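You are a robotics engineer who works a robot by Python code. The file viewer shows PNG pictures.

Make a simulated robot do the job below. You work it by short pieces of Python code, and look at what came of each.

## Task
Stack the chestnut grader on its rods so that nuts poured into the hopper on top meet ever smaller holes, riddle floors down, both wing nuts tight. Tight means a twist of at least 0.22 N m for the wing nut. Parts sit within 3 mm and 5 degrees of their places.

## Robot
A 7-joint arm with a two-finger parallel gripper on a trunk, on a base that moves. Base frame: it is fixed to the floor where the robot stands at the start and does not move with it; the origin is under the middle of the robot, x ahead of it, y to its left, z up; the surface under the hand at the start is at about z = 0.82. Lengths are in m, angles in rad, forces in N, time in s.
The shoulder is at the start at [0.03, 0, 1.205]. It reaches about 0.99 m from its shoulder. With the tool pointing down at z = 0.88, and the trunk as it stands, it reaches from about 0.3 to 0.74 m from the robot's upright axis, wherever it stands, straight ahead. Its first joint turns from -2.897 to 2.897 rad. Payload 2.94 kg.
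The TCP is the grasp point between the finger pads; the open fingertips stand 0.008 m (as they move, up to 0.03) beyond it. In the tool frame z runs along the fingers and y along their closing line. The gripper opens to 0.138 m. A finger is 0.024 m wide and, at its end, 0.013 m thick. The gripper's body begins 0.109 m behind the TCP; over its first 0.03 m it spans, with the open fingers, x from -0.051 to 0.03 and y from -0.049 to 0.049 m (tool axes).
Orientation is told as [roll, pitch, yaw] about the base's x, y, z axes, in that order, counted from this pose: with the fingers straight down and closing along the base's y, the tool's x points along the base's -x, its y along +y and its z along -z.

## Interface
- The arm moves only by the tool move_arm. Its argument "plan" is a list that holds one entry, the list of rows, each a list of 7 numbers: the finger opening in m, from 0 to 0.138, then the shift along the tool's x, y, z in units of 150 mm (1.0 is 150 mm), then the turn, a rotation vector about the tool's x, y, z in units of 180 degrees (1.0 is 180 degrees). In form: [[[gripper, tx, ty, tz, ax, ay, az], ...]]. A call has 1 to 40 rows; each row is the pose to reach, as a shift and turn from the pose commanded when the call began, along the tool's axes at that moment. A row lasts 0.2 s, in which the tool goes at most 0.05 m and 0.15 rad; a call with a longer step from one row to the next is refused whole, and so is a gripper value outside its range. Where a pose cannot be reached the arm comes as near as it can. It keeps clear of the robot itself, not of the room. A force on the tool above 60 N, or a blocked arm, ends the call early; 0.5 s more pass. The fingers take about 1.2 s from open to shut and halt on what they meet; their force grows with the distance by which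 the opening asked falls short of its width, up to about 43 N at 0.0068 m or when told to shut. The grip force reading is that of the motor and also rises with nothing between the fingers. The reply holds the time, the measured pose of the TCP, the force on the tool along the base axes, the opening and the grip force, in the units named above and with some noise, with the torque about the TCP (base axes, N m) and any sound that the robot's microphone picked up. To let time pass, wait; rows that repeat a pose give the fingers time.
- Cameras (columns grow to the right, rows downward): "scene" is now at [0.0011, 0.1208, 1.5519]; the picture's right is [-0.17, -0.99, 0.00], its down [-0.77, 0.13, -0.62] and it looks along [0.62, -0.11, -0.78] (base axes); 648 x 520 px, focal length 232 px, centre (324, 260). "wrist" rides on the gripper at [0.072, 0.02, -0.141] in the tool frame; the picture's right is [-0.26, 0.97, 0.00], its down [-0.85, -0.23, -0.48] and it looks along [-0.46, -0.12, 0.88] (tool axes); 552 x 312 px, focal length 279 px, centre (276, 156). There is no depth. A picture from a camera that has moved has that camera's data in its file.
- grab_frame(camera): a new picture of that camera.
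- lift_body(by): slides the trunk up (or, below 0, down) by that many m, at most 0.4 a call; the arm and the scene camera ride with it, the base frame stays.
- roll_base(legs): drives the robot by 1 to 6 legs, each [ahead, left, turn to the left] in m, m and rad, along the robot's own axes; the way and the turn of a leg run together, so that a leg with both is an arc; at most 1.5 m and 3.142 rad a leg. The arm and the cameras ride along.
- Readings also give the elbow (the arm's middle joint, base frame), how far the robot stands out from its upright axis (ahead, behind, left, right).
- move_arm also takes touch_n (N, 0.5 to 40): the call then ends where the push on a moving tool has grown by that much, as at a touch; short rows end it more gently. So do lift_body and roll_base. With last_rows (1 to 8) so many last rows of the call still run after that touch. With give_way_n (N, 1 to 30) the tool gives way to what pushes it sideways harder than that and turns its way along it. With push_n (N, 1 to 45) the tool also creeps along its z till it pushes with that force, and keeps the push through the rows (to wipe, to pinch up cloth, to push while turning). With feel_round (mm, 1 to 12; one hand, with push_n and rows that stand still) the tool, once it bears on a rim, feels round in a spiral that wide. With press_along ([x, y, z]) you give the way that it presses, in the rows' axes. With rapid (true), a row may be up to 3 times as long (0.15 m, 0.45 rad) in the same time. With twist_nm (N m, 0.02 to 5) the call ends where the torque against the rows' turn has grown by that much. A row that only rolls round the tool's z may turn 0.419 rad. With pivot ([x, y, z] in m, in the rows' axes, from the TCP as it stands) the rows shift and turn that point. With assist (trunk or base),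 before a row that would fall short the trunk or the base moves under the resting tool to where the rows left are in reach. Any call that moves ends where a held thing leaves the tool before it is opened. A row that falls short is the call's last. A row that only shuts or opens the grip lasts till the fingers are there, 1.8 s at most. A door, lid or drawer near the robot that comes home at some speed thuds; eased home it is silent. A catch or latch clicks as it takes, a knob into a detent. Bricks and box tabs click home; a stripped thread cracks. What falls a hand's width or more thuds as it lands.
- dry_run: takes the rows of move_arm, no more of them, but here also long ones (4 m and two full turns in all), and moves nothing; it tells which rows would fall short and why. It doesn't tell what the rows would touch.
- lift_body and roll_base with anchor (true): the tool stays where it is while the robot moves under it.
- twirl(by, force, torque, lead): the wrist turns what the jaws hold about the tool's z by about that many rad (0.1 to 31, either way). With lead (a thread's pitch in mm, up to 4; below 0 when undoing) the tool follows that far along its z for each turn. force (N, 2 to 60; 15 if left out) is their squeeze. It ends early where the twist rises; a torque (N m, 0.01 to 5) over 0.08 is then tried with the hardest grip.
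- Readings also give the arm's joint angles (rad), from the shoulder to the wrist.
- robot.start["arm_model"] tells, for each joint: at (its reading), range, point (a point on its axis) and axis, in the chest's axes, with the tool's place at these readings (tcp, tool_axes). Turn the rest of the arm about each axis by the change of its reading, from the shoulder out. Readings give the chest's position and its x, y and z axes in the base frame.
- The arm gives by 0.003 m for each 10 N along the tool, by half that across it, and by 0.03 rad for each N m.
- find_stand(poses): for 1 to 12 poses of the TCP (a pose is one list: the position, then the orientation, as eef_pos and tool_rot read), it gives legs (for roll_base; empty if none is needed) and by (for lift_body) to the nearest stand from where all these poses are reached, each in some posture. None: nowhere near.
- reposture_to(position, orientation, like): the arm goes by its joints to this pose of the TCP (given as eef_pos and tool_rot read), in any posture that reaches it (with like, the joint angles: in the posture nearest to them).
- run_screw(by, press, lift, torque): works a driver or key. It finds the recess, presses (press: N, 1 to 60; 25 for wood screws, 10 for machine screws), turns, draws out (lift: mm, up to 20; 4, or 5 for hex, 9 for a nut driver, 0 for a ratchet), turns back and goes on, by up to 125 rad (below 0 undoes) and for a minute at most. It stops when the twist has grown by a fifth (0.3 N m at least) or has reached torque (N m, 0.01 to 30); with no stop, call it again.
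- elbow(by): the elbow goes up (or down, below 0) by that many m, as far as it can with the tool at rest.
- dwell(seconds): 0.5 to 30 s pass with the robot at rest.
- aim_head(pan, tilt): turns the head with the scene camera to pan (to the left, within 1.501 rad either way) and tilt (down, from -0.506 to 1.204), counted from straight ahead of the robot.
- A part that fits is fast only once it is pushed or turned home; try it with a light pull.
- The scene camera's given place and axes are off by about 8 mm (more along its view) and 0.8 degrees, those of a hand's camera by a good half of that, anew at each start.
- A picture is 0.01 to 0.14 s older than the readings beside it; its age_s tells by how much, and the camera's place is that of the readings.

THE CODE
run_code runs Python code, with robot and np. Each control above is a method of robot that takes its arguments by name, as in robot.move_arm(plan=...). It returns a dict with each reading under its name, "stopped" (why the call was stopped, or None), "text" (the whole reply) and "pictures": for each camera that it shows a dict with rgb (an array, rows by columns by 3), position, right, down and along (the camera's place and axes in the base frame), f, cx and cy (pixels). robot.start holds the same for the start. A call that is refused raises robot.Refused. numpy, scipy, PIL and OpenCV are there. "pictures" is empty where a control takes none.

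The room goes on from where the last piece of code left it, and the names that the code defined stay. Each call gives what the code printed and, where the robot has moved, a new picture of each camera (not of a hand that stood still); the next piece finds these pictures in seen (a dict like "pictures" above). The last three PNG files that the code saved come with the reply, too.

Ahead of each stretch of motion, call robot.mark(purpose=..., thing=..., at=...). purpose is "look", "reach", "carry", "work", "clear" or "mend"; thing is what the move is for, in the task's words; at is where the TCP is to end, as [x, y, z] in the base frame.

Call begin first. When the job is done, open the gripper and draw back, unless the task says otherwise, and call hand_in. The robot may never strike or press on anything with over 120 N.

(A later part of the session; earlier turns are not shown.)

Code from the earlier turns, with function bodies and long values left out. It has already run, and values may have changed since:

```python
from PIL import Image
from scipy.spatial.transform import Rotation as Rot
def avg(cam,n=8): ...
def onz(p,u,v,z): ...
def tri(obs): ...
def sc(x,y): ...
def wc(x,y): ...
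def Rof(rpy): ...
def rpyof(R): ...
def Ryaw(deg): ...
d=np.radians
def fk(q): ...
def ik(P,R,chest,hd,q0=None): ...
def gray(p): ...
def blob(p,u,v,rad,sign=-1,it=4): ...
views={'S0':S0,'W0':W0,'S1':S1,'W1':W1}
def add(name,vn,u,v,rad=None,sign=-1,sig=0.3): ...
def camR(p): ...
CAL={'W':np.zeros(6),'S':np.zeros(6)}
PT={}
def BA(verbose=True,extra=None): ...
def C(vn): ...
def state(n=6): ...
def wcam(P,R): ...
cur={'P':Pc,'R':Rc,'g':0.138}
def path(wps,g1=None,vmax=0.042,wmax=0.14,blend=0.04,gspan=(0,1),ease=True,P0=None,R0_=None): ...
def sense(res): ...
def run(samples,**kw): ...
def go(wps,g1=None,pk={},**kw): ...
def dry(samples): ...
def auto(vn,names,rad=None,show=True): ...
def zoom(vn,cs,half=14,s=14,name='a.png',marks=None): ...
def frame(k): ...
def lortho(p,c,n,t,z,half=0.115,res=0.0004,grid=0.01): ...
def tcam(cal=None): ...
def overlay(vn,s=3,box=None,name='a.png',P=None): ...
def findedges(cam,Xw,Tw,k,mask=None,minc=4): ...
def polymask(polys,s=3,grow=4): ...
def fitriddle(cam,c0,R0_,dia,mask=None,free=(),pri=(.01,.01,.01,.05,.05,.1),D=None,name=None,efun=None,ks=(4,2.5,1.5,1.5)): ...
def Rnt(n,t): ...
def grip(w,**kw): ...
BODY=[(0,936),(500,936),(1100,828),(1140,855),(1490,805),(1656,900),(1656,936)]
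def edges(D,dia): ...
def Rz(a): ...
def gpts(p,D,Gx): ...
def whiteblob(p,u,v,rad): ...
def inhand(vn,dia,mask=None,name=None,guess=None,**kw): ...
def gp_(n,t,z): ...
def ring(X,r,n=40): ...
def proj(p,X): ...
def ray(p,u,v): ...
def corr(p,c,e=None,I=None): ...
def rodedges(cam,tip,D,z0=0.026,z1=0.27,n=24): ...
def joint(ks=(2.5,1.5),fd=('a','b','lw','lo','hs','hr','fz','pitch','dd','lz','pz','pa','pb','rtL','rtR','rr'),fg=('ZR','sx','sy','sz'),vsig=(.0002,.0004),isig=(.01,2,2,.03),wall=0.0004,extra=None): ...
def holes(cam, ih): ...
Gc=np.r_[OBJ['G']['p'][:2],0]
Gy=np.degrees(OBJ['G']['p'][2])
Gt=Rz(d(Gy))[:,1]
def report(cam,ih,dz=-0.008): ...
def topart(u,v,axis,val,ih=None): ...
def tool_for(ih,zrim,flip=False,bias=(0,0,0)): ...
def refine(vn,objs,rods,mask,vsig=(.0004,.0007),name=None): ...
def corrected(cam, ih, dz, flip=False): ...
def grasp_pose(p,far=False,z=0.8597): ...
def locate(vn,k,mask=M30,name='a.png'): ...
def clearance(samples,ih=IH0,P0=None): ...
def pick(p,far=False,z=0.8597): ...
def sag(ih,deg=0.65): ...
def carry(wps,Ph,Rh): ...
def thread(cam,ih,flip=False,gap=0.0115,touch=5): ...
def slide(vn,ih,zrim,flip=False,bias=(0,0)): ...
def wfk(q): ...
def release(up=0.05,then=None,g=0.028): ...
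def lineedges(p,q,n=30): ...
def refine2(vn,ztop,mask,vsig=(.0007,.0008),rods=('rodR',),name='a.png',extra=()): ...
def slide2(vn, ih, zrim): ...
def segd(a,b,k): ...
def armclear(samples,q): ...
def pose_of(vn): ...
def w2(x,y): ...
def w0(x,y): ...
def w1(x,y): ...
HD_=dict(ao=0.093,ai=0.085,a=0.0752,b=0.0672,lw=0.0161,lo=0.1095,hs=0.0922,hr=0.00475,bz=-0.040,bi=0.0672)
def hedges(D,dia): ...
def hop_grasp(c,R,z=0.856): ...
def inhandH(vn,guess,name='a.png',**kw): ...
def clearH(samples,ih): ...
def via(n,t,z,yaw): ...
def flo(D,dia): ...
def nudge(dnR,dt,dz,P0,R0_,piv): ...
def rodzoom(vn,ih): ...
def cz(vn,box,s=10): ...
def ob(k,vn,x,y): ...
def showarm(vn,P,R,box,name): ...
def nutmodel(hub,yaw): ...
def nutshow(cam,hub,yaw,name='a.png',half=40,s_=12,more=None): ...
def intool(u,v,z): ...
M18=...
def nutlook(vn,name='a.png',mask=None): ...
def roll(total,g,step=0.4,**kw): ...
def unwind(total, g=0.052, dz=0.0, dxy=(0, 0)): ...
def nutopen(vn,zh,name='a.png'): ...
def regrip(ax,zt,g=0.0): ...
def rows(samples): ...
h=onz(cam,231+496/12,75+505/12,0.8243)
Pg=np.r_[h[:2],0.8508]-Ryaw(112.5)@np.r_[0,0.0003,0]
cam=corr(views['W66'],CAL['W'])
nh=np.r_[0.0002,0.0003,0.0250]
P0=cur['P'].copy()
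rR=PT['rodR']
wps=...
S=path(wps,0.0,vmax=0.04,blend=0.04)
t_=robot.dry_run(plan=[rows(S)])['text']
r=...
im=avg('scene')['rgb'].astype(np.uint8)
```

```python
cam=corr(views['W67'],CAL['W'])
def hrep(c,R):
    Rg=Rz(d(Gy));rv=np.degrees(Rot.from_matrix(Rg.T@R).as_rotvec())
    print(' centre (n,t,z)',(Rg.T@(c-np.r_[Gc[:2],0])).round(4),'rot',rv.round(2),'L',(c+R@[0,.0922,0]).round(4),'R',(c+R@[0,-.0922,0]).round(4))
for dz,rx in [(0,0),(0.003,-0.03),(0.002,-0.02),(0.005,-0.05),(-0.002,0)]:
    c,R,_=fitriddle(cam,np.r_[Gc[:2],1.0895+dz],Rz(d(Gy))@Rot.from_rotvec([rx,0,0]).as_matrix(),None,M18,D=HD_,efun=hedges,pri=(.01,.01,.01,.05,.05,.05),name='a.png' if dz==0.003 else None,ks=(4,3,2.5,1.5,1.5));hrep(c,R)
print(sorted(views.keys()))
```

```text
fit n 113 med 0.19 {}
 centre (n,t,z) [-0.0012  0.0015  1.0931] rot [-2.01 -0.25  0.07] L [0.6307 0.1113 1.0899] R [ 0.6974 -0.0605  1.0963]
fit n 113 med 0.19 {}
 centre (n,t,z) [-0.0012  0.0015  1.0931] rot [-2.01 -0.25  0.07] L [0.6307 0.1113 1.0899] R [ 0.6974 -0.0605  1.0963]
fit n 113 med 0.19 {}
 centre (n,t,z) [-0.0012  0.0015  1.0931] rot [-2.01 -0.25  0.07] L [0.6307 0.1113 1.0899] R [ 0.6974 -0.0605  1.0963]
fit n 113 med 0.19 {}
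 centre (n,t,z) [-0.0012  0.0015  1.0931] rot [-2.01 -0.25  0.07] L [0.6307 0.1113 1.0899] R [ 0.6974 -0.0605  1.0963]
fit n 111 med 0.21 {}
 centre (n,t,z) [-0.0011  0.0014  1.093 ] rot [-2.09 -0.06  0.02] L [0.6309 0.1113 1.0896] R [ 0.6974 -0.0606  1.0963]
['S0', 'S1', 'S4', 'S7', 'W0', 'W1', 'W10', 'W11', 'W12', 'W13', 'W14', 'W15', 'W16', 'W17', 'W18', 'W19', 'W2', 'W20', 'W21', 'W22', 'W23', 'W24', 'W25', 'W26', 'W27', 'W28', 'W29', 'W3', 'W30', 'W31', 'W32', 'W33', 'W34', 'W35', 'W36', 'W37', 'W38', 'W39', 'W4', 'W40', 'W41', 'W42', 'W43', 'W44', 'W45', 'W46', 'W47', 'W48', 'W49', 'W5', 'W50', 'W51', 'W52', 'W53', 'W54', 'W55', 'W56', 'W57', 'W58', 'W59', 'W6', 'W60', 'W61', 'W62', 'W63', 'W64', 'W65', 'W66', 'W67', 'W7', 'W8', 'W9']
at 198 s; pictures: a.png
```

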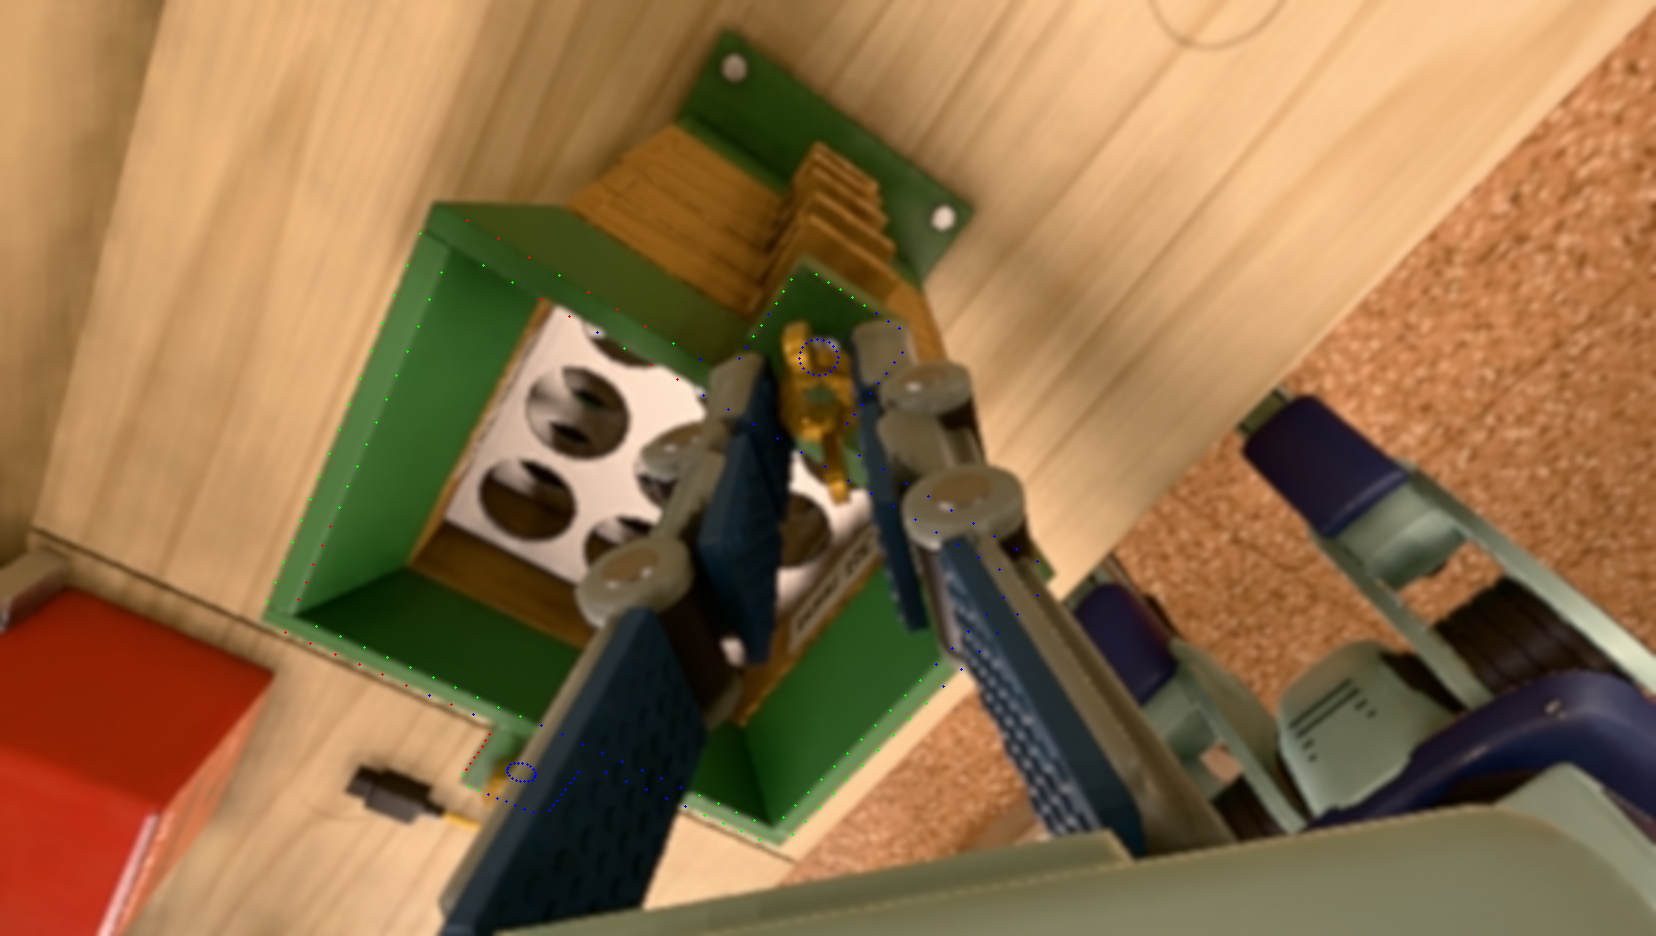

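```python
M52=polymask([[(400,936),(405,890),(490,640),(455,600),(480,570),(540,555),(570,520),(550,470),(615,440),(635,385),(690,372),(722,460),(690,540),(660,680),(600,720),(570,900)],[(925,310),(985,298),(1005,335),(1070,340),(1085,425),(1165,450),(1175,540),(1285,830),(1130,850),(1060,610),(1000,590)],BODY])
for k in range(46,65):
    vn='W%d'%k;cm=corr(views[vn],CAL['W']);P_=cm['position']
    print(vn,P_.round(3),end=' ')
    try:
        c,R,_=fitriddle(cm,np.r_[Gc[:2],1.091],Rz(d(Gy)),None,M52 if k in(61,) else M18,D=HD_,efun=hedges,pri=(.003,.003,.005,.05,.003,.005),ks=(4,3,2.5,1.5,1.5));hrep(c,R)
    except Exception as e: print(e)
```

```text
W46 [ 0.744 -0.217  0.985] numpy/_core/fromnumeric.py:3860: RuntimeWarning: Mean of empty slice.
  return _methods._mean(a, axis=axis, dtype=dtype,
numpy/_core/_methods.py:144: RuntimeWarning: invalid value encountered in scalar divide
  ret = ret.dtype.type(ret / rcount)
fit n 0 med nan {}
 centre (n,t,z) [0.    0.    1.091] rot [0. 0. 0.] L [0.6324 0.1104 1.091 ] R [ 0.6989 -0.0616  1.091 ]
W47 [0.705 0.096 1.286] fit n 74 med 0.16 {}
 centre (n,t,z) [ 2.000e-03 -8.000e-04  1.092e+00] rot [ 0.66  0.11 -0.41] L [0.6352 0.1106 1.0931] R [ 0.7005 -0.0618  1.0909]
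W48 [0.704 0.097 1.28 ] fit n 74 med 0.11 {}
 centre (n,t,z) [-5.0000e-04 -4.0000e-04  1.0909e+00] rot [-0.15 -0.26  0.03] L [0.632  0.1098 1.0907] R [ 0.6986 -0.0622  1.0912]
W49 [0.691 0.15  1.268] fit n 134 med 0.24 {}
 centre (n,t,z) [-0.0021 -0.0013  1.0896] rot [ 0.12 -0.01 -0.08] L [0.631  0.1085 1.0898] R [ 0.6973 -0.0636  1.0894]
W50 [0.702 0.121 1.266] fit n 64 med 0.17 {}
 centre (n,t,z) [-1.0000e-04 -6.0000e-04  1.0894e+00] rot [ 0.29 -0.53  0.43] L [0.6318 0.1096 1.0899] R [ 0.6997 -0.0619  1.089 ]
W51 [0.706 0.125 1.271] fit n 78 med 0.21 {}
 centre (n,t,z) [ 8.0000e-04 -6.0000e-04  1.0901e+00] rot [ 0.37 -0.34  0.13] L [0.6331 0.11   1.0907] R [ 0.7    -0.0618  1.0895]
W52 [0.705 0.124 1.269] fit n 68 med 0.2 {}
 centre (n,t,z) [-1.0000e-03 -1.3000e-03  1.0906e+00] rot [ 0.48 -0.15  0.21] L [0.6316 0.1087 1.0914] R [ 0.6988 -0.063   1.0899]
W53 [0.703 0.122 1.269] fit n 65 med 0.15 {}
 centre (n,t,z) [-4.0000e-04 -2.0000e-04  1.0918e+00] rot [ 0.16 -0.42  0.25] L [0.6317 0.1099 1.0921] R [ 0.699  -0.0618  1.0916]
W54 [0.703 0.125 1.267] fit n 69 med 0.16 {}
 centre (n,t,z) [-1.0000e-03 -7.0000e-04  1.0913e+00] rot [ 0.42 -0.16  0.22] L [0.6314 0.1092 1.092 ] R [ 0.6986 -0.0625  1.0906]
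W55 [0.704 0.124 1.264] fit n 65 med 0.14 {}
 centre (n,t,z) [ 1.0000e-04 -6.0000e-04  1.0906e+00] rot [ 0.29 -0.02 -0.28] L [0.6331 0.11   1.0911] R [ 0.6988 -0.0623  1.0901]
W56 [0.571 0.067 1.264] fit n 63 med 0.23 {}
 centre (n,t,z) [-4.0000e-04 -1.3000e-03  1.0909e+00] rot [ 0.16 -0.04  0.34] L [0.6319 0.1089 1.0912] R [ 0.6995 -0.0627  1.0907]
W57 [0.677 0.168 1.263] fit n 129 med 0.18 {}
 centre (n,t,z) [-2.0000e-04 -2.1000e-03  1.0899e+00] rot [-0.12  0.23 -0.02] L [0.633  0.1084 1.0897] R [ 0.6994 -0.0636  1.0901]
W58 [0.677 0.168 1.263] fit n 128 med 0.17 {}
 centre (n,t,z) [-2.0000e-04 -2.1000e-03  1.0899e+00] rot [-0.11  0.22 -0.02] L [0.6329 0.1084 1.0897] R [ 0.6994 -0.0636  1.0901]
W59 [0.704 0.125 1.262] fit n 66 med 0.19 {}
 centre (n,t,z) [-0.0018 -0.0016  1.0903] rot [-0.53 -0.15  0.15] L [0.631  0.1082 1.0894] R [ 0.698  -0.0636  1.0911]
W60 [0.706 0.093 1.263] fit n 55 med 0.1 {}
 centre (n,t,z) [ 1.0000e-04 -1.0000e-04  1.0915e+00] rot [-1.05 -0.06  0.14] L [0.6323 0.1102 1.0898] R [ 0.6992 -0.0616  1.0932]
W61 [0.563 0.127 1.268] fit n 188 med 0.19 {}
 centre (n,t,z) [ 0.0023 -0.0011  1.0903] rot [-1.06 -0.1   0.09] L [0.6347 0.1101 1.0886] R [ 0.7015 -0.0617  1.092 ]
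W62 [0.565 0.126 1.265] fit n 145 med 0.16 {}
 centre (n,t,z) [ 0.0017 -0.0015  1.0917] rot [-1.09 -0.07  0.12] L [0.6343 0.1095 1.0899] R [ 0.7012 -0.0623  1.0935]
W63 [0.651 0.18  1.263] fit n 78 med 0.13 {}
 centre (n,t,z) [-2.0000e-04 -2.2000e-03  1.0928e+00] rot [-1.68  0.12  0.26] L [0.6326 0.1081 1.0901] R [ 0.6999 -0.0635  1.0955]
W64 [0.66  0.177 1.263] fit n 72 med 0.19 {}
 centre (n,t,z) [-1.000e-04 -9.000e-04  1.092e+00] rot [ 1.91 -0.06  0.66] L [0.6316 0.1091 1.0951] R [ 0.7001 -0.062   1.089 ]
at 198 s; pictures: none, as the robot has not moved
```

```python
P=cur['P']+cur['R']@np.r_[-0.0002,-0.0003,0];R_=Ryaw(160.2)
robot.mark(purpose='carry',thing='wing nut',at=[P[0],P[1],1.1435])
S=[(0.0,np.r_[P[:2],z],R_) for z in (1.149,1.146,1.144,1.142,1.140,1.138,1.136,1.134)]
r=run(S,touch_n=4)
q=nutlook('W68')
```

```text
t 200.1 stop None | P [ 0.699  -0.0617  1.1337] rpy [2.900e-01 9.000e-02 1.601e+02] | eef [0.6991, -0.062, 1.1351] [0.002, 0.004, 2.793] F [0.0, 0.5, -0.6] T [-0.04, -0.03, -0.01] w 0.018 42.5 q [0.143, 0.541, -0.089, 1.386, 0.044, 1.216, -2.663] chest [0.1241, -0.1616, 1.2048]
["joints allow a turn about the tool's z of: [6.283, -0.524]"]
fit n 102 med 0.25 {}
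lug hole in tool mm [-1.48 -1.43 38.05]
origin 223 84 scale 10
at 200 s; pictures: scene, wrist, a.png
```

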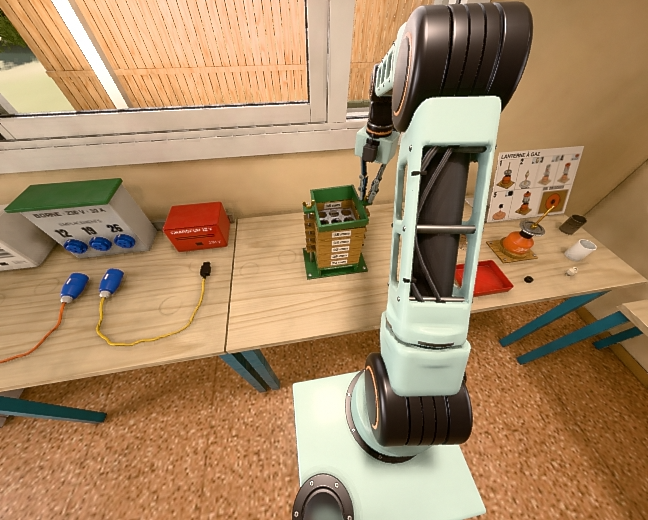

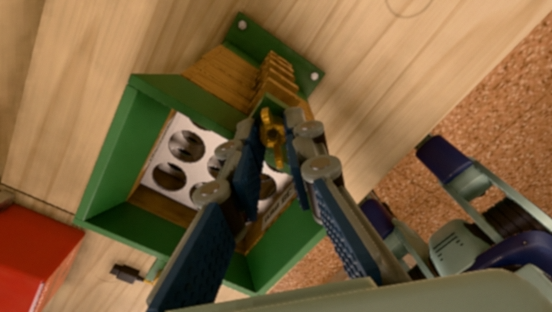

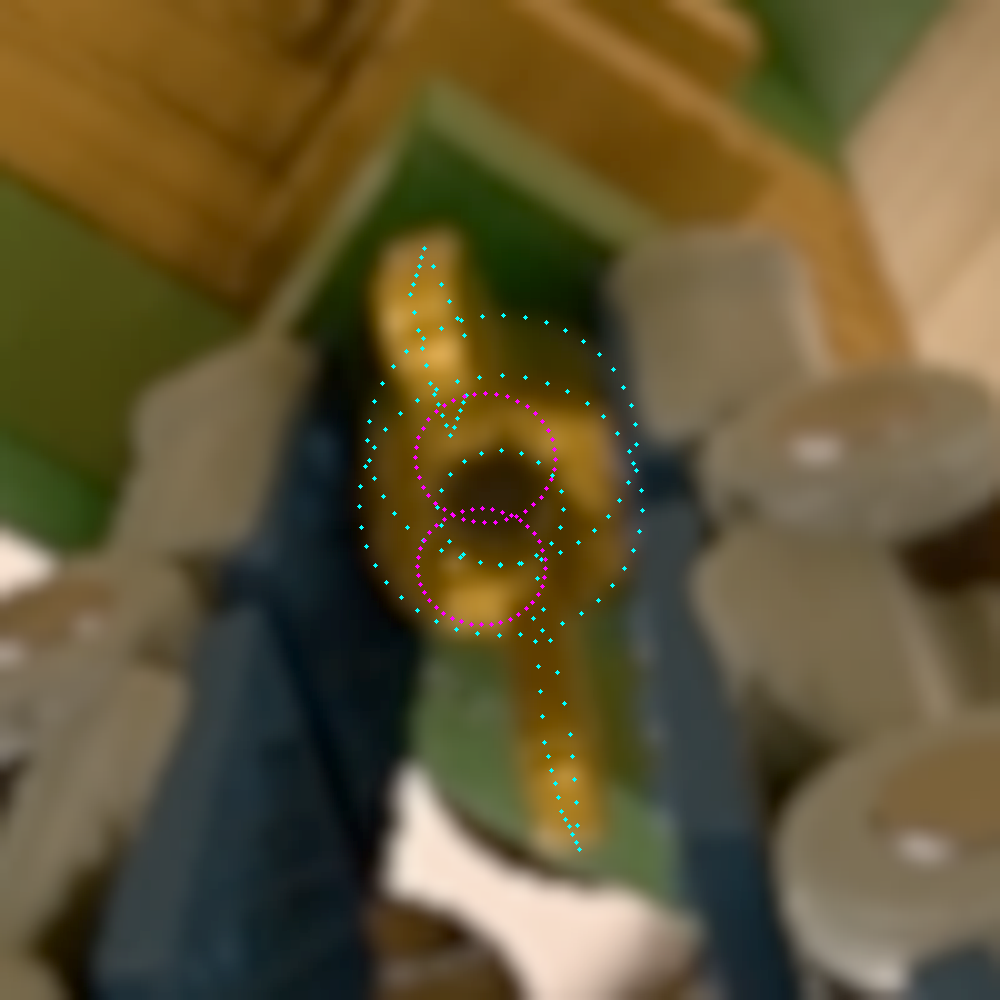

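```python
robot.mark(purpose='work',thing='wing nut',at=[cur['P'][0],cur['P'][1],1.130])
r=roll(5.4,0.0,step=0.3,push_n=6,twist_nm=0.15)
def hlook(vn,mask=None,name='a.png',zh=None):
    views[vn]=avg('wrist');cam=corr(views[vn],CAL['W'])
    best=None
    c,R,_=fitriddle(cam,np.r_[Gc[:2],HT[0]],Rz(d(Gy))@Rot.from_rotvec([HT[1],0,0]).as_matrix(),None,M18 if mask is None else mask,D=HD_,efun=hedges,pri=(.003,.003,.004,.03,.003,.005),ks=(3,2.5,1.5,1.5));hrep(c,R)
    side=1 if (cur['P']-Gc)@Gt>0 else -1;hL=c+R@[0,side*.0922,0];q=cur['R'].T@(hL-cur['P']);print('lug hole in tool mm',(q*1e3).round(2))
    hub=cur['P']+cur['R']@nh if zh is None else hL+[0,0,zh]
    nutshow(cam,hub,np.degrees(rpyof(cur['R'])[2]),half=50,s_=10,more=np.vstack([ring(hL,.00475),ring(np.r_[hL[:2],1.1075],.0035)]),name=name);return q
HT=[1.0925,-0.03]
q=hlook('W69')
```

```text
t 205.7 stop None | P [ 0.6983 -0.0622  1.1298] rpy [   0.28    0.16 -149.58] | eef [0.6986, -0.0631, 1.1305] [0.005, 0.006, -2.611] F [0.5, 0.9, 6.0] T [0.03, -0.04, 0.03] w 0.018 42.5 q [-0.433, 0.782, -1.079, 1.398, 0.686, 1.356, 2.316] chest [0.1229, -0.1614, 1.2047]
["joints allow a turn about the tool's z of: [0.873, -5.934]"]
fit n 85 med 0.23 {}
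 centre (n,t,z) [-1.0000e-03 -0.0000e+00  1.0913e+00] rot [-1.37 -0.41  0.07] L [0.6313 0.1099 1.0891] R [ 0.6981 -0.0619  1.0935]
lug hole in tool mm [-0.18 -0.53 36.3 ]
origin 223 84 scale 10
at 206 s; pictures: scene, wrist, a.png
```

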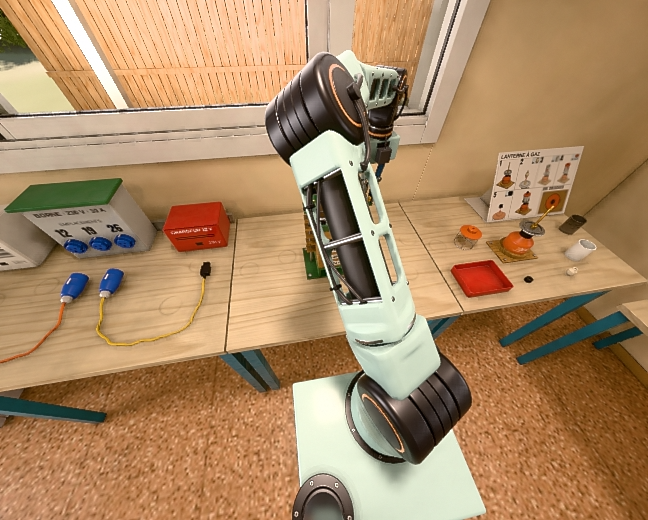

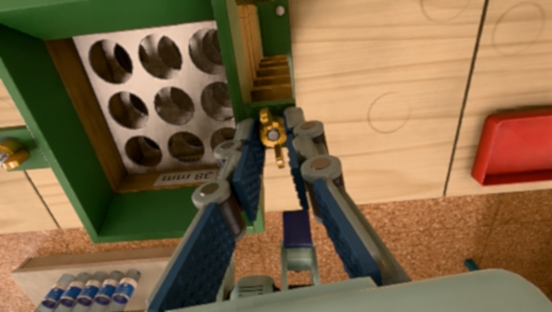

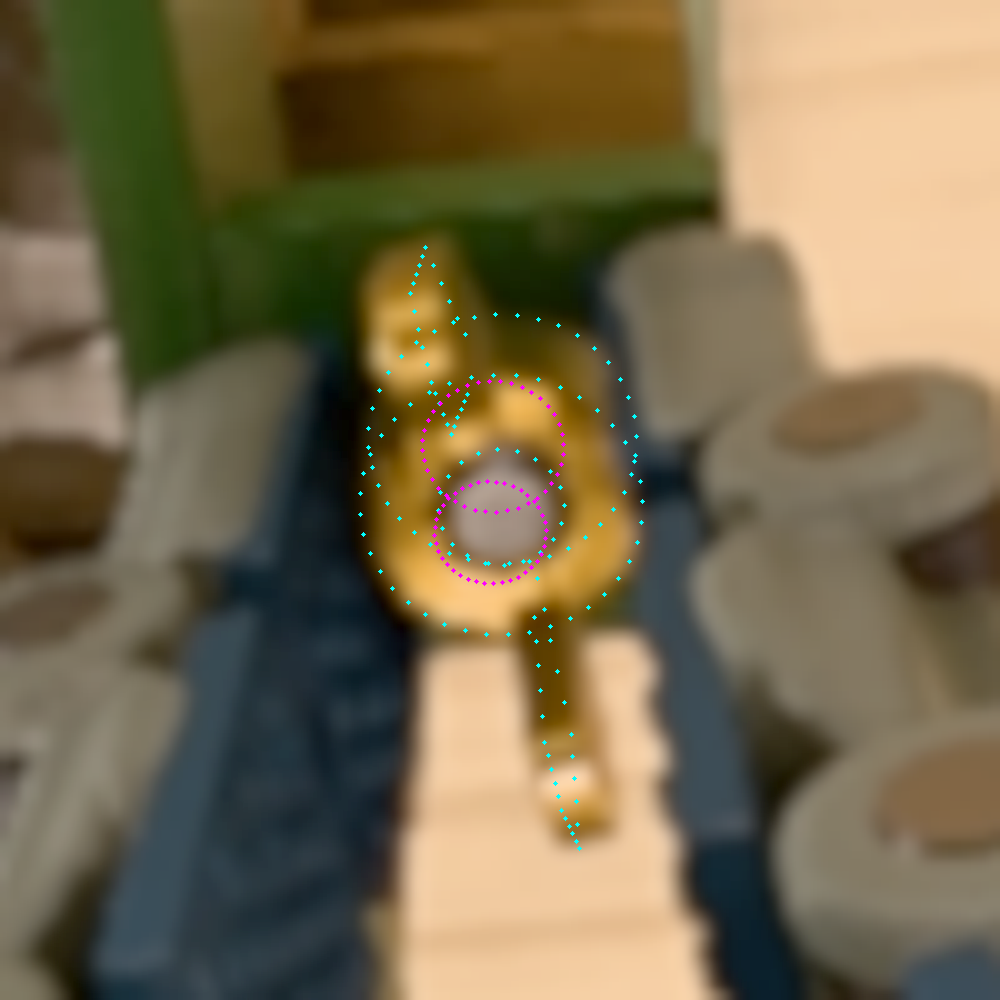

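```python
r=roll(0.33,0.0,step=0.3,push_n=3,twist_nm=0.15)
r=unwind(6.1,dz=0.004)
HT=[1.0915,-0.024]
q=hlook('W70',M52,zh=0.0105)
```

```text
t 206.6 stop None | P [ 0.699  -0.0614  1.1299] rpy [   0.2     0.26 -168.22] | eef [0.6984, -0.0627, 1.1304] [0.005, 0.006, -2.936] F [1.4, 1.0, 1.5] T [-0.02, 0.01, 0.06] w 0.018 42.9 q [-0.456, 0.812, -1.134, 1.4, 0.731, 1.379, 2.616] chest [0.1233, -0.1613, 1.2046]
["joints allow a turn about the tool's z of: [0.524, -6.283]"]
t 210.9 stop None | P [ 0.697  -0.0608  1.1325] rpy [-8.0000e-02  2.6000e-01 -1.7841e+02] | eef [0.6983, -0.0622, 1.134] [0.0, 0.006, -3.115] F [0.1, 0.5, 0.4] T [0.01, 0.03, -0.01] w 0.0514 0.1 q [0.293, 0.538, 0.131, 1.395, -0.073, 1.21, -2.958] chest [0.1223, -0.1605, 1.2026]
["joints allow a turn about the tool's z of: [6.283, -0.175]"]
fit n 165 med 0.21 {}
 centre (n,t,z) [-1.0000e-03  1.9000e-03  1.0909e+00] rot [-0.97 -0.02  0.19] L [0.6305 0.1117 1.0893] R [ 0.6975 -0.0601  1.0924]
lug hole in tool mm [ 0.38 -0.66 40.08]
origin 221 82 scale 10
at 211 s; pictures: scene, wrist, a.png
```

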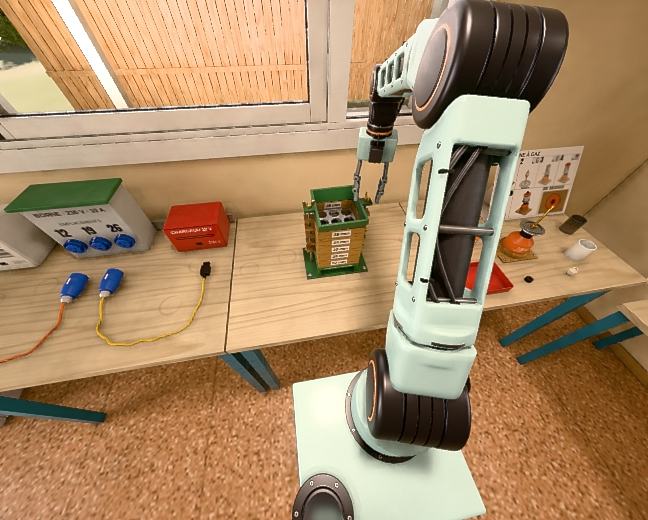

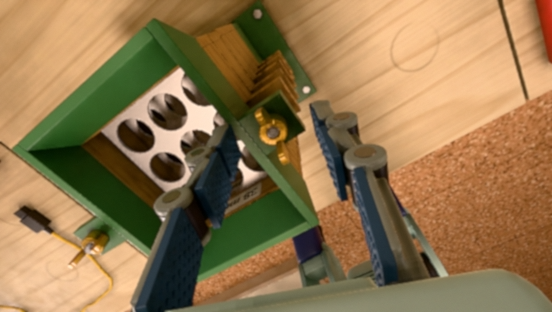

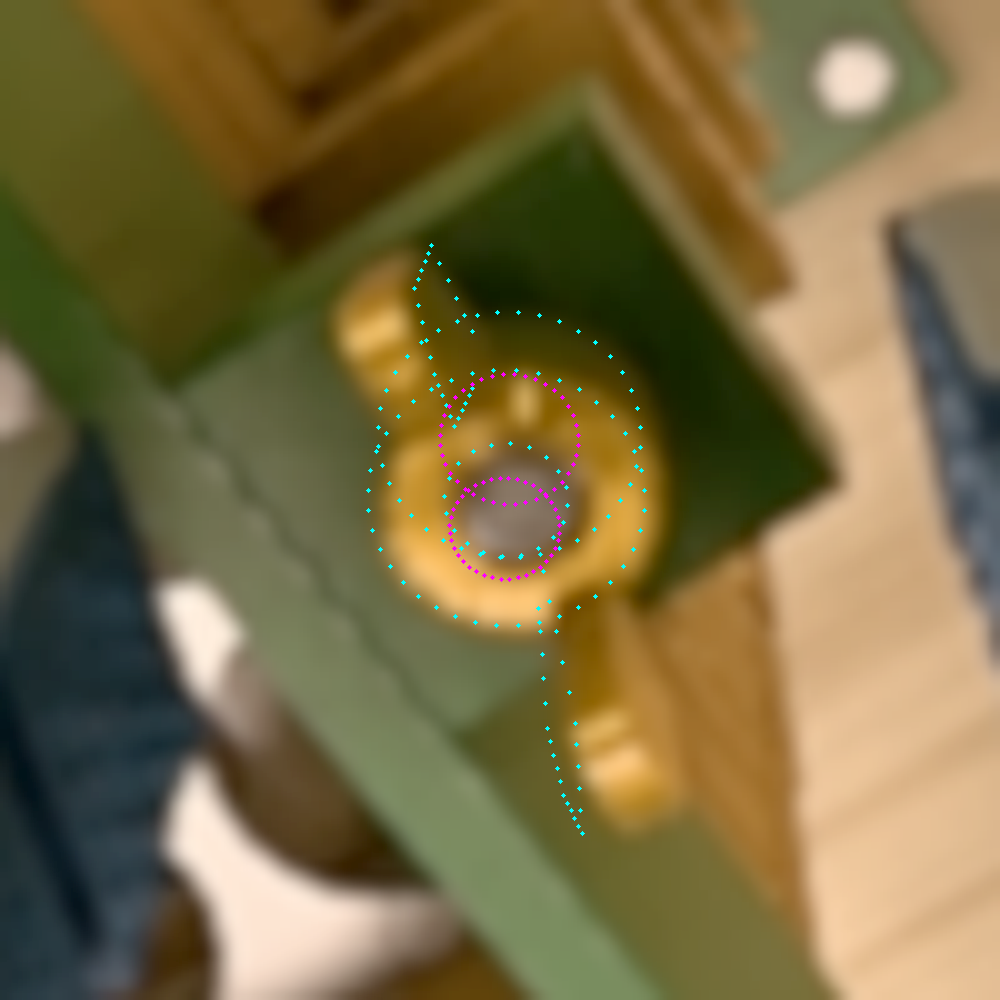

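```python
r=regrip((0.0003,0.0004),1.1295)
r=roll(6.28,0.0,step=0.3,push_n=4,twist_nm=0.15)
HT=[1.0905,-0.012]
q=hlook('W71')
```

```text
t 211.8 stop None | P [ 0.6976 -0.0617  1.1311] rpy [ 3.0000e-02  1.3000e-01 -1.7855e+02] | eef [0.6982, -0.063, 1.1311] [0.002, 0.002, -3.118] F [1.4, 1.3, 0.5] T [0.01, 0.0, -0.04] w 0.0178 42.7 q [0.291, 0.543, 0.131, 1.393, -0.073, 1.21, -2.955] chest [0.1226, -0.1606, 1.2026]
["joints allow a turn about the tool's z of: [6.283, -0.175]"]
t 218.0 stop None | P [ 0.698  -0.0614  1.1287] rpy [   0.26   -0.22 -178.06] | eef [0.6978, -0.0616, 1.1294] [0.006, -0.003, -3.108] F [1.6, 0.9, 2.1] T [0.0, -0.02, 0.14] w 0.0171 42.7 q [-0.421, 0.773, -1.054, 1.391, 0.663, 1.36, 2.831] chest [0.1223, -0.1606, 1.2025]
["joints allow a turn about the tool's z of: [0.349, -6.283]"]
fit n 129 med 0.16 {}
 centre (n,t,z) [-0.0000e+00  2.0000e-04  1.0903e+00] rot [-0.8  -0.29 -0.03] L [0.6323 0.1106 1.0891] R [ 0.6987 -0.0614  1.0916]
lug hole in tool mm [ 0.92 -0.16 37.06]
origin 223 84 scale 10
at 218 s; pictures: scene, wrist, a.png
```

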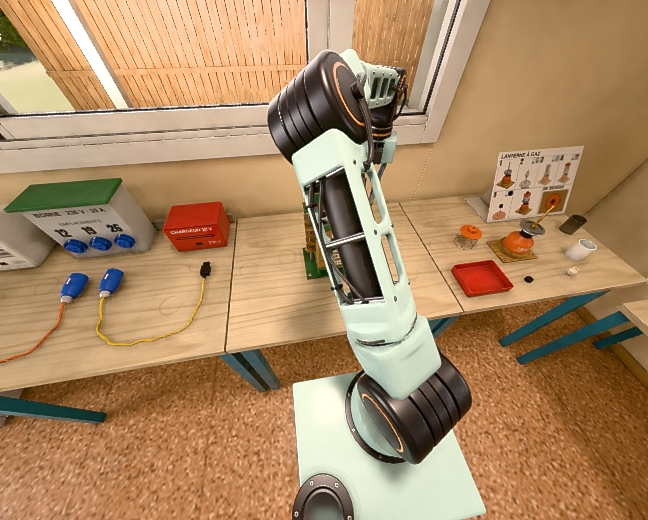

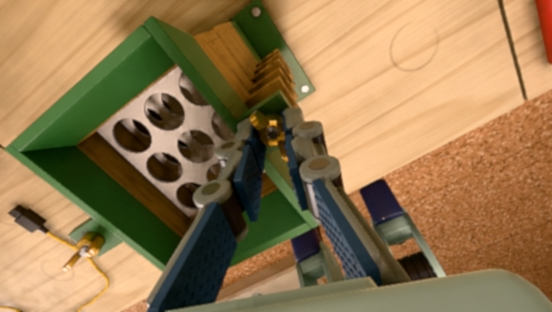

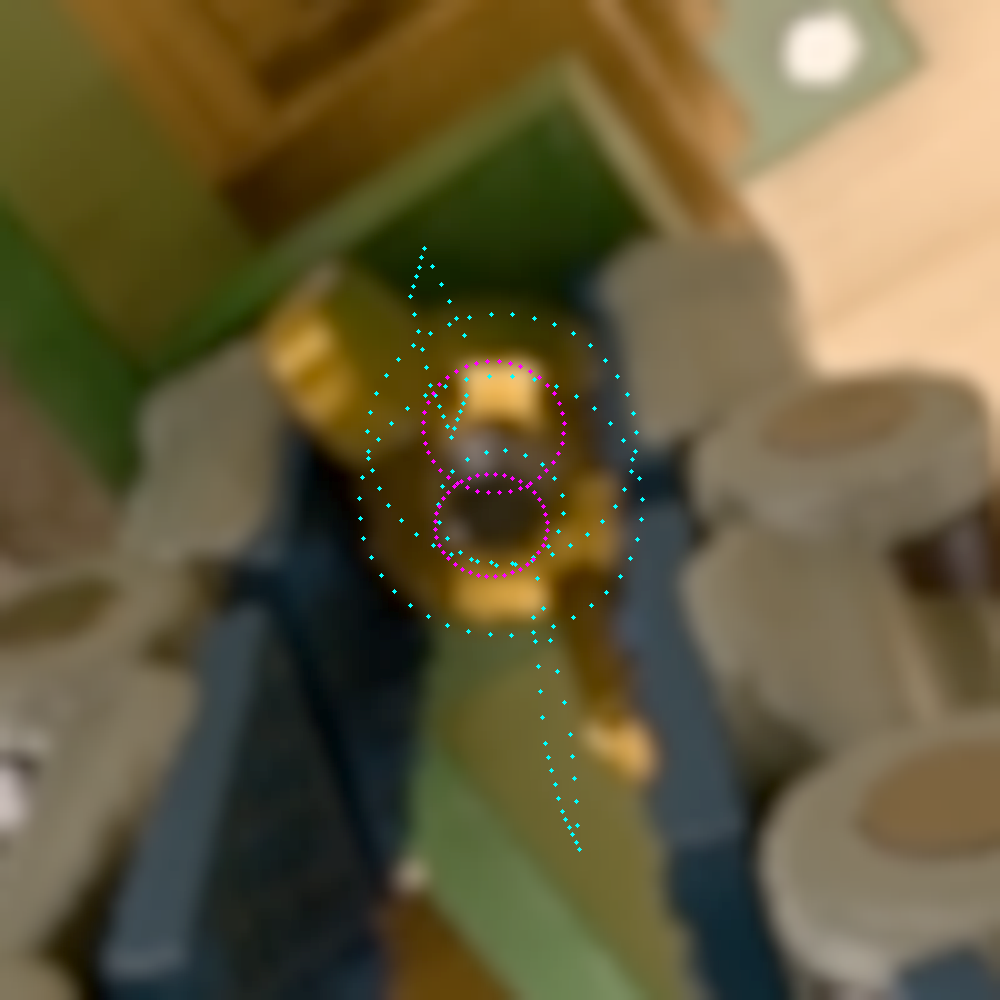

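```python
r=unwind(np.pi+0.05,dz=0.003)
q=hlook('W72',M52,zh=0.0105)
```

```text
t 220.9 stop None | P [ 0.6965 -0.0615  1.1305] rpy [-0.   -0.05  4.5 ] | eef [0.6979, -0.0623, 1.1312] [-0.003, -0.001, 0.079] F [-0.5, 0.4, 0.2] T [-0.02, -0.02, 0.0] w 0.0518 0.1 q [-0.044, 0.564, -0.374, 1.395, 0.208, 1.222, -0.061] chest [0.1223, -0.1605, 1.203]
["joints allow a turn about the tool's z of: [3.491, -3.665]"]
fit n 87 med 0.22 {}
 centre (n,t,z) [0.0012 0.0012 1.0903] rot [-0.36  0.    0.38] L [0.6325 0.1117 1.0897] R [ 0.7002 -0.0598  1.0909]
lug hole in tool mm [-3.79  1.4  39.57]
origin 226 87 scale 10
at 221 s; pictures: scene, wrist, a.png
```

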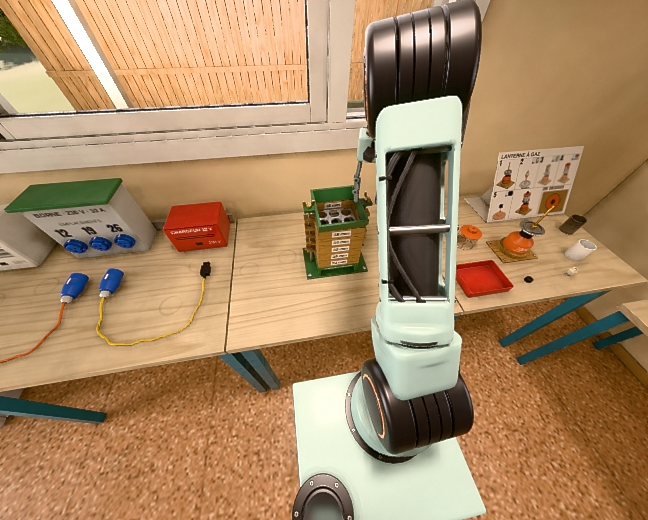

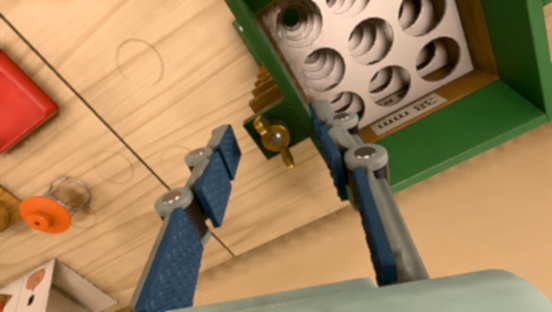

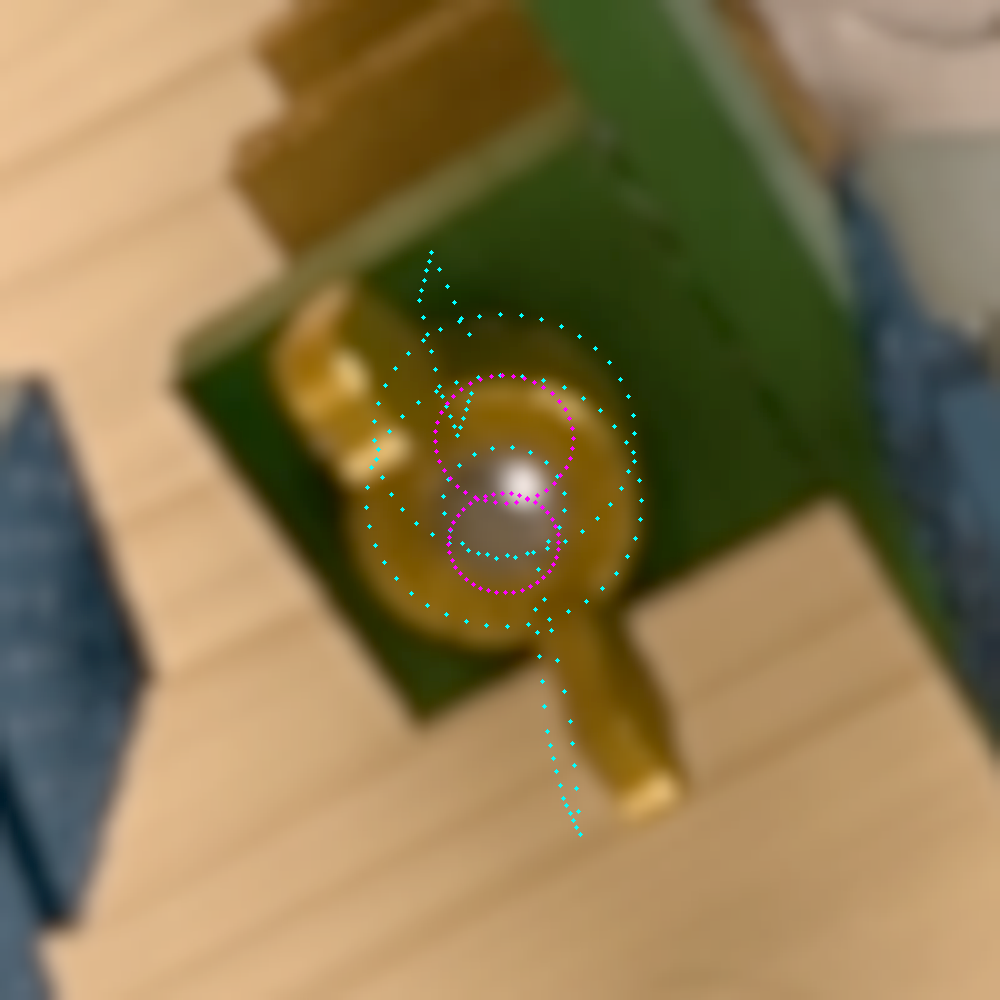

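```python
cam=corr(views['W72'],CAL['W']);h=onz(cam,226+49.6,87+51.3,1.0909+0.0105);ax=cur['R'].T@(h-cur['P']);print(ax)
r=regrip((ax[0]*0.9,ax[1]),1.1278)
q=hlook('W73')
```

```text
[-0.00431259  0.00071027  0.02907064]
t 222.0 stop None | P [ 0.7004 -0.0624  1.1293] rpy [-0.27 -0.13  4.33] | eef [0.6999, -0.0625, 1.1299] [-0.004, -0.003, 0.079] F [0.3, -0.7, 2.4] T [-0.05, 0.05, 0.0] w 0.0169 42.3 q [-0.044, 0.574, -0.374, 1.384, 0.208, 1.222, -0.058] chest [0.1222, -0.1607, 1.203]
["joints allow a turn about the tool's z of: [3.491, -3.665]"]
fit n 63 med 0.18 {}
 centre (n,t,z) [-7.0000e-04 -9.0000e-04  1.0923e+00] rot [-1.37 -0.53 -0.24] L [0.6324 0.1094 1.0901] R [ 0.6982 -0.0628  1.0945]
lug hole in tool mm [ 2.280e+00 -3.000e-02  3.473e+01]
origin 223 84 scale 10
at 222 s; pictures: scene, wrist, a.png
```

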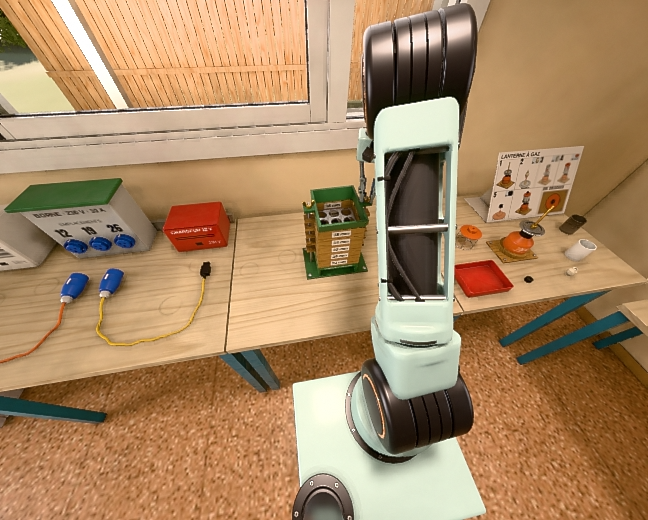

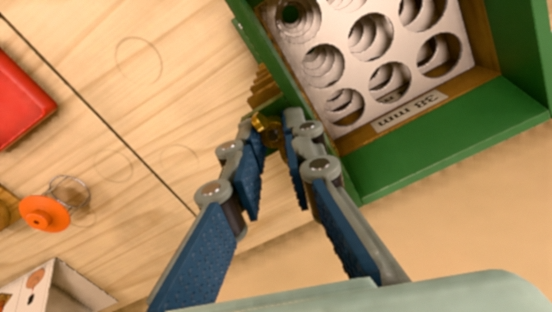

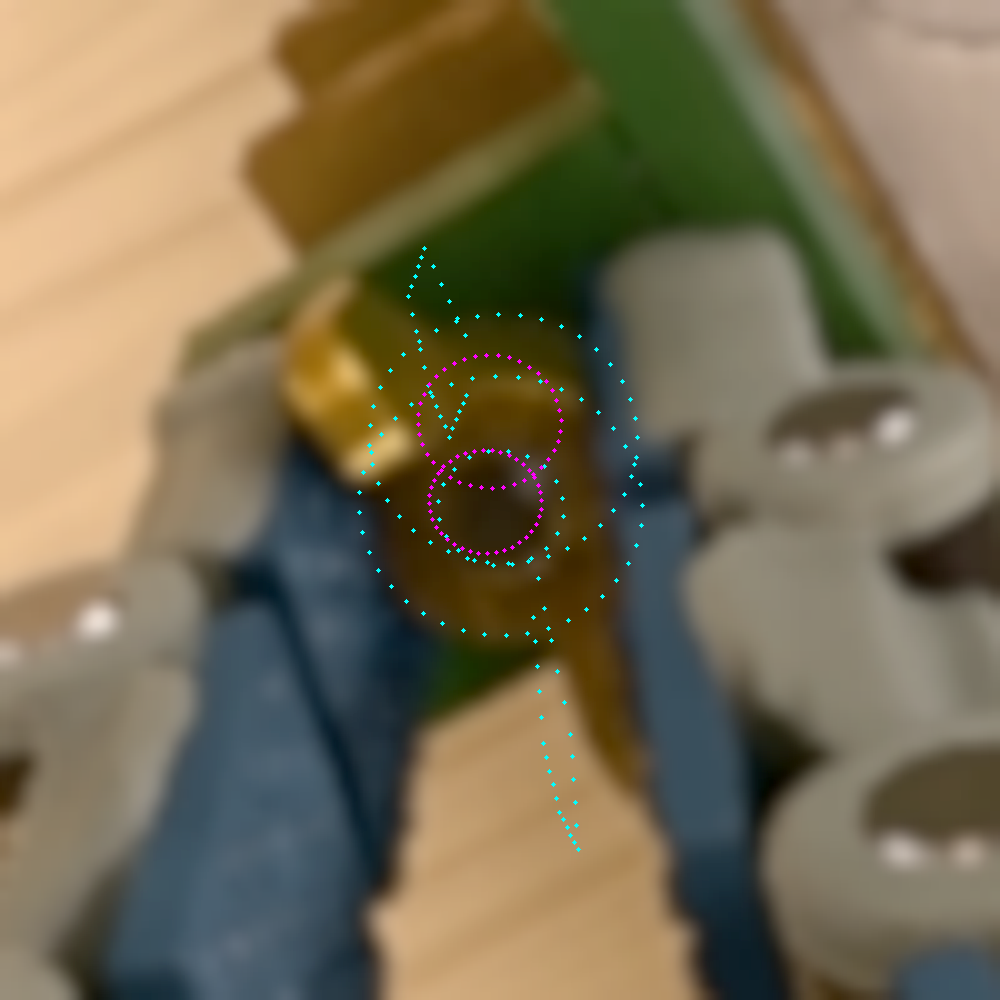

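```python
r=roll(3.1,0.0,step=0.08,twist_nm=0.3)
q=hlook('W74')
```

```text
t 230.2 stop None | P [ 0.6983 -0.0618  1.1284] rpy [ 1.7000e-01 -6.7000e-01 -1.7312e+02] | eef [0.6993, -0.0624, 1.1289] [0.002, -0.011, -3.022] F [-5.9, -1.8, 1.9] T [-0.02, 0.21, 0.01] w 0.0169 42.6 q [-0.4, 0.775, -1.026, 1.375, 0.653, 1.361, 2.754] chest [0.1218, -0.1611, 1.2043]
["joints allow a turn about the tool's z of: [0.349, -6.283]"]
fit n 119 med 0.13 {}
 centre (n,t,z) [-0.0014  0.      1.0907] rot [-0.57 -0.21  0.01] L [0.6311 0.1099 1.0898] R [ 0.6976 -0.062   1.0916]
lug hole in tool mm [-0.29  0.06 36.82]
origin 223 84 scale 10
at 230 s; pictures: scene, wrist, a.png
```

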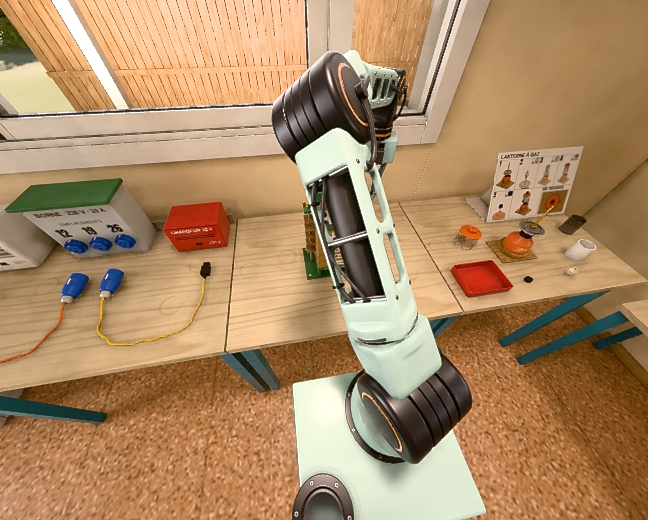

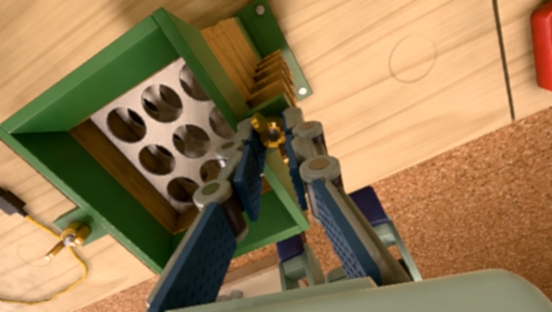

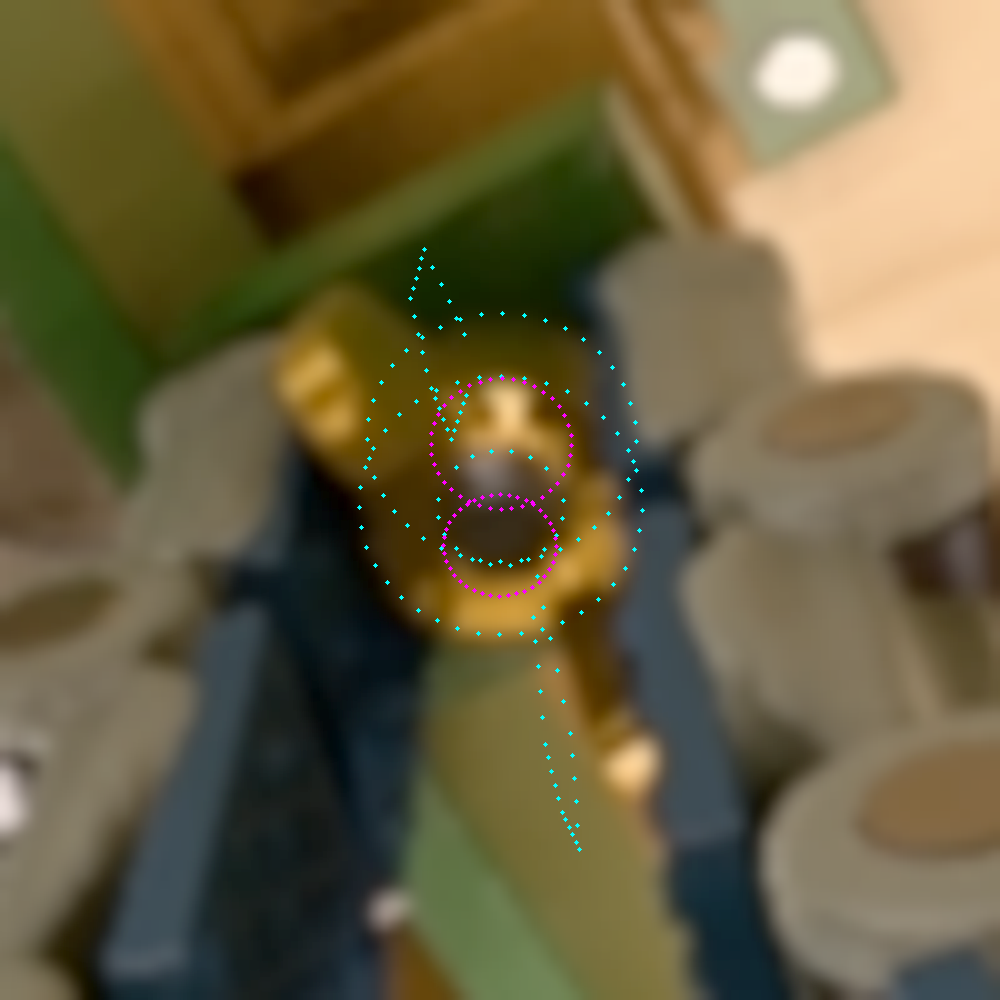

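```python
r=unwind(6.28,dz=0.003)
HT=[1.0903,-0.008]
q=hlook('W75',M52,zh=0.0105)
```

```text
t 235.6 stop None | P [ 0.7016 -0.0611  1.1299] rpy [ 2.2000e-01 -1.0000e-02 -1.7318e+02] | eef [0.7021, -0.0627, 1.1307] [0.006, 0.002, -3.023] F [-0.7, -0.1, 0.1] T [0.02, 0.04, 0.03] w 0.0514 0.1 q [0.384, 0.564, 0.272, 1.375, -0.159, 1.223, -2.991] chest [0.1228, -0.1605, 1.2041]
["joints allow a turn about the tool's z of: [6.283, -0.524]"]
fit n 179 med 0.26 {}
 centre (n,t,z) [-3.0000e-04  2.0000e-04  1.0899e+00] rot [-0.66 -0.06  0.11] L [0.6319 0.1104 1.0888] R [ 0.6988 -0.0614  1.091 ]
lug hole in tool mm [-2.83 -0.17 38.98]
origin 223 86 scale 10
at 236 s; pictures: scene, wrist, a.png
```

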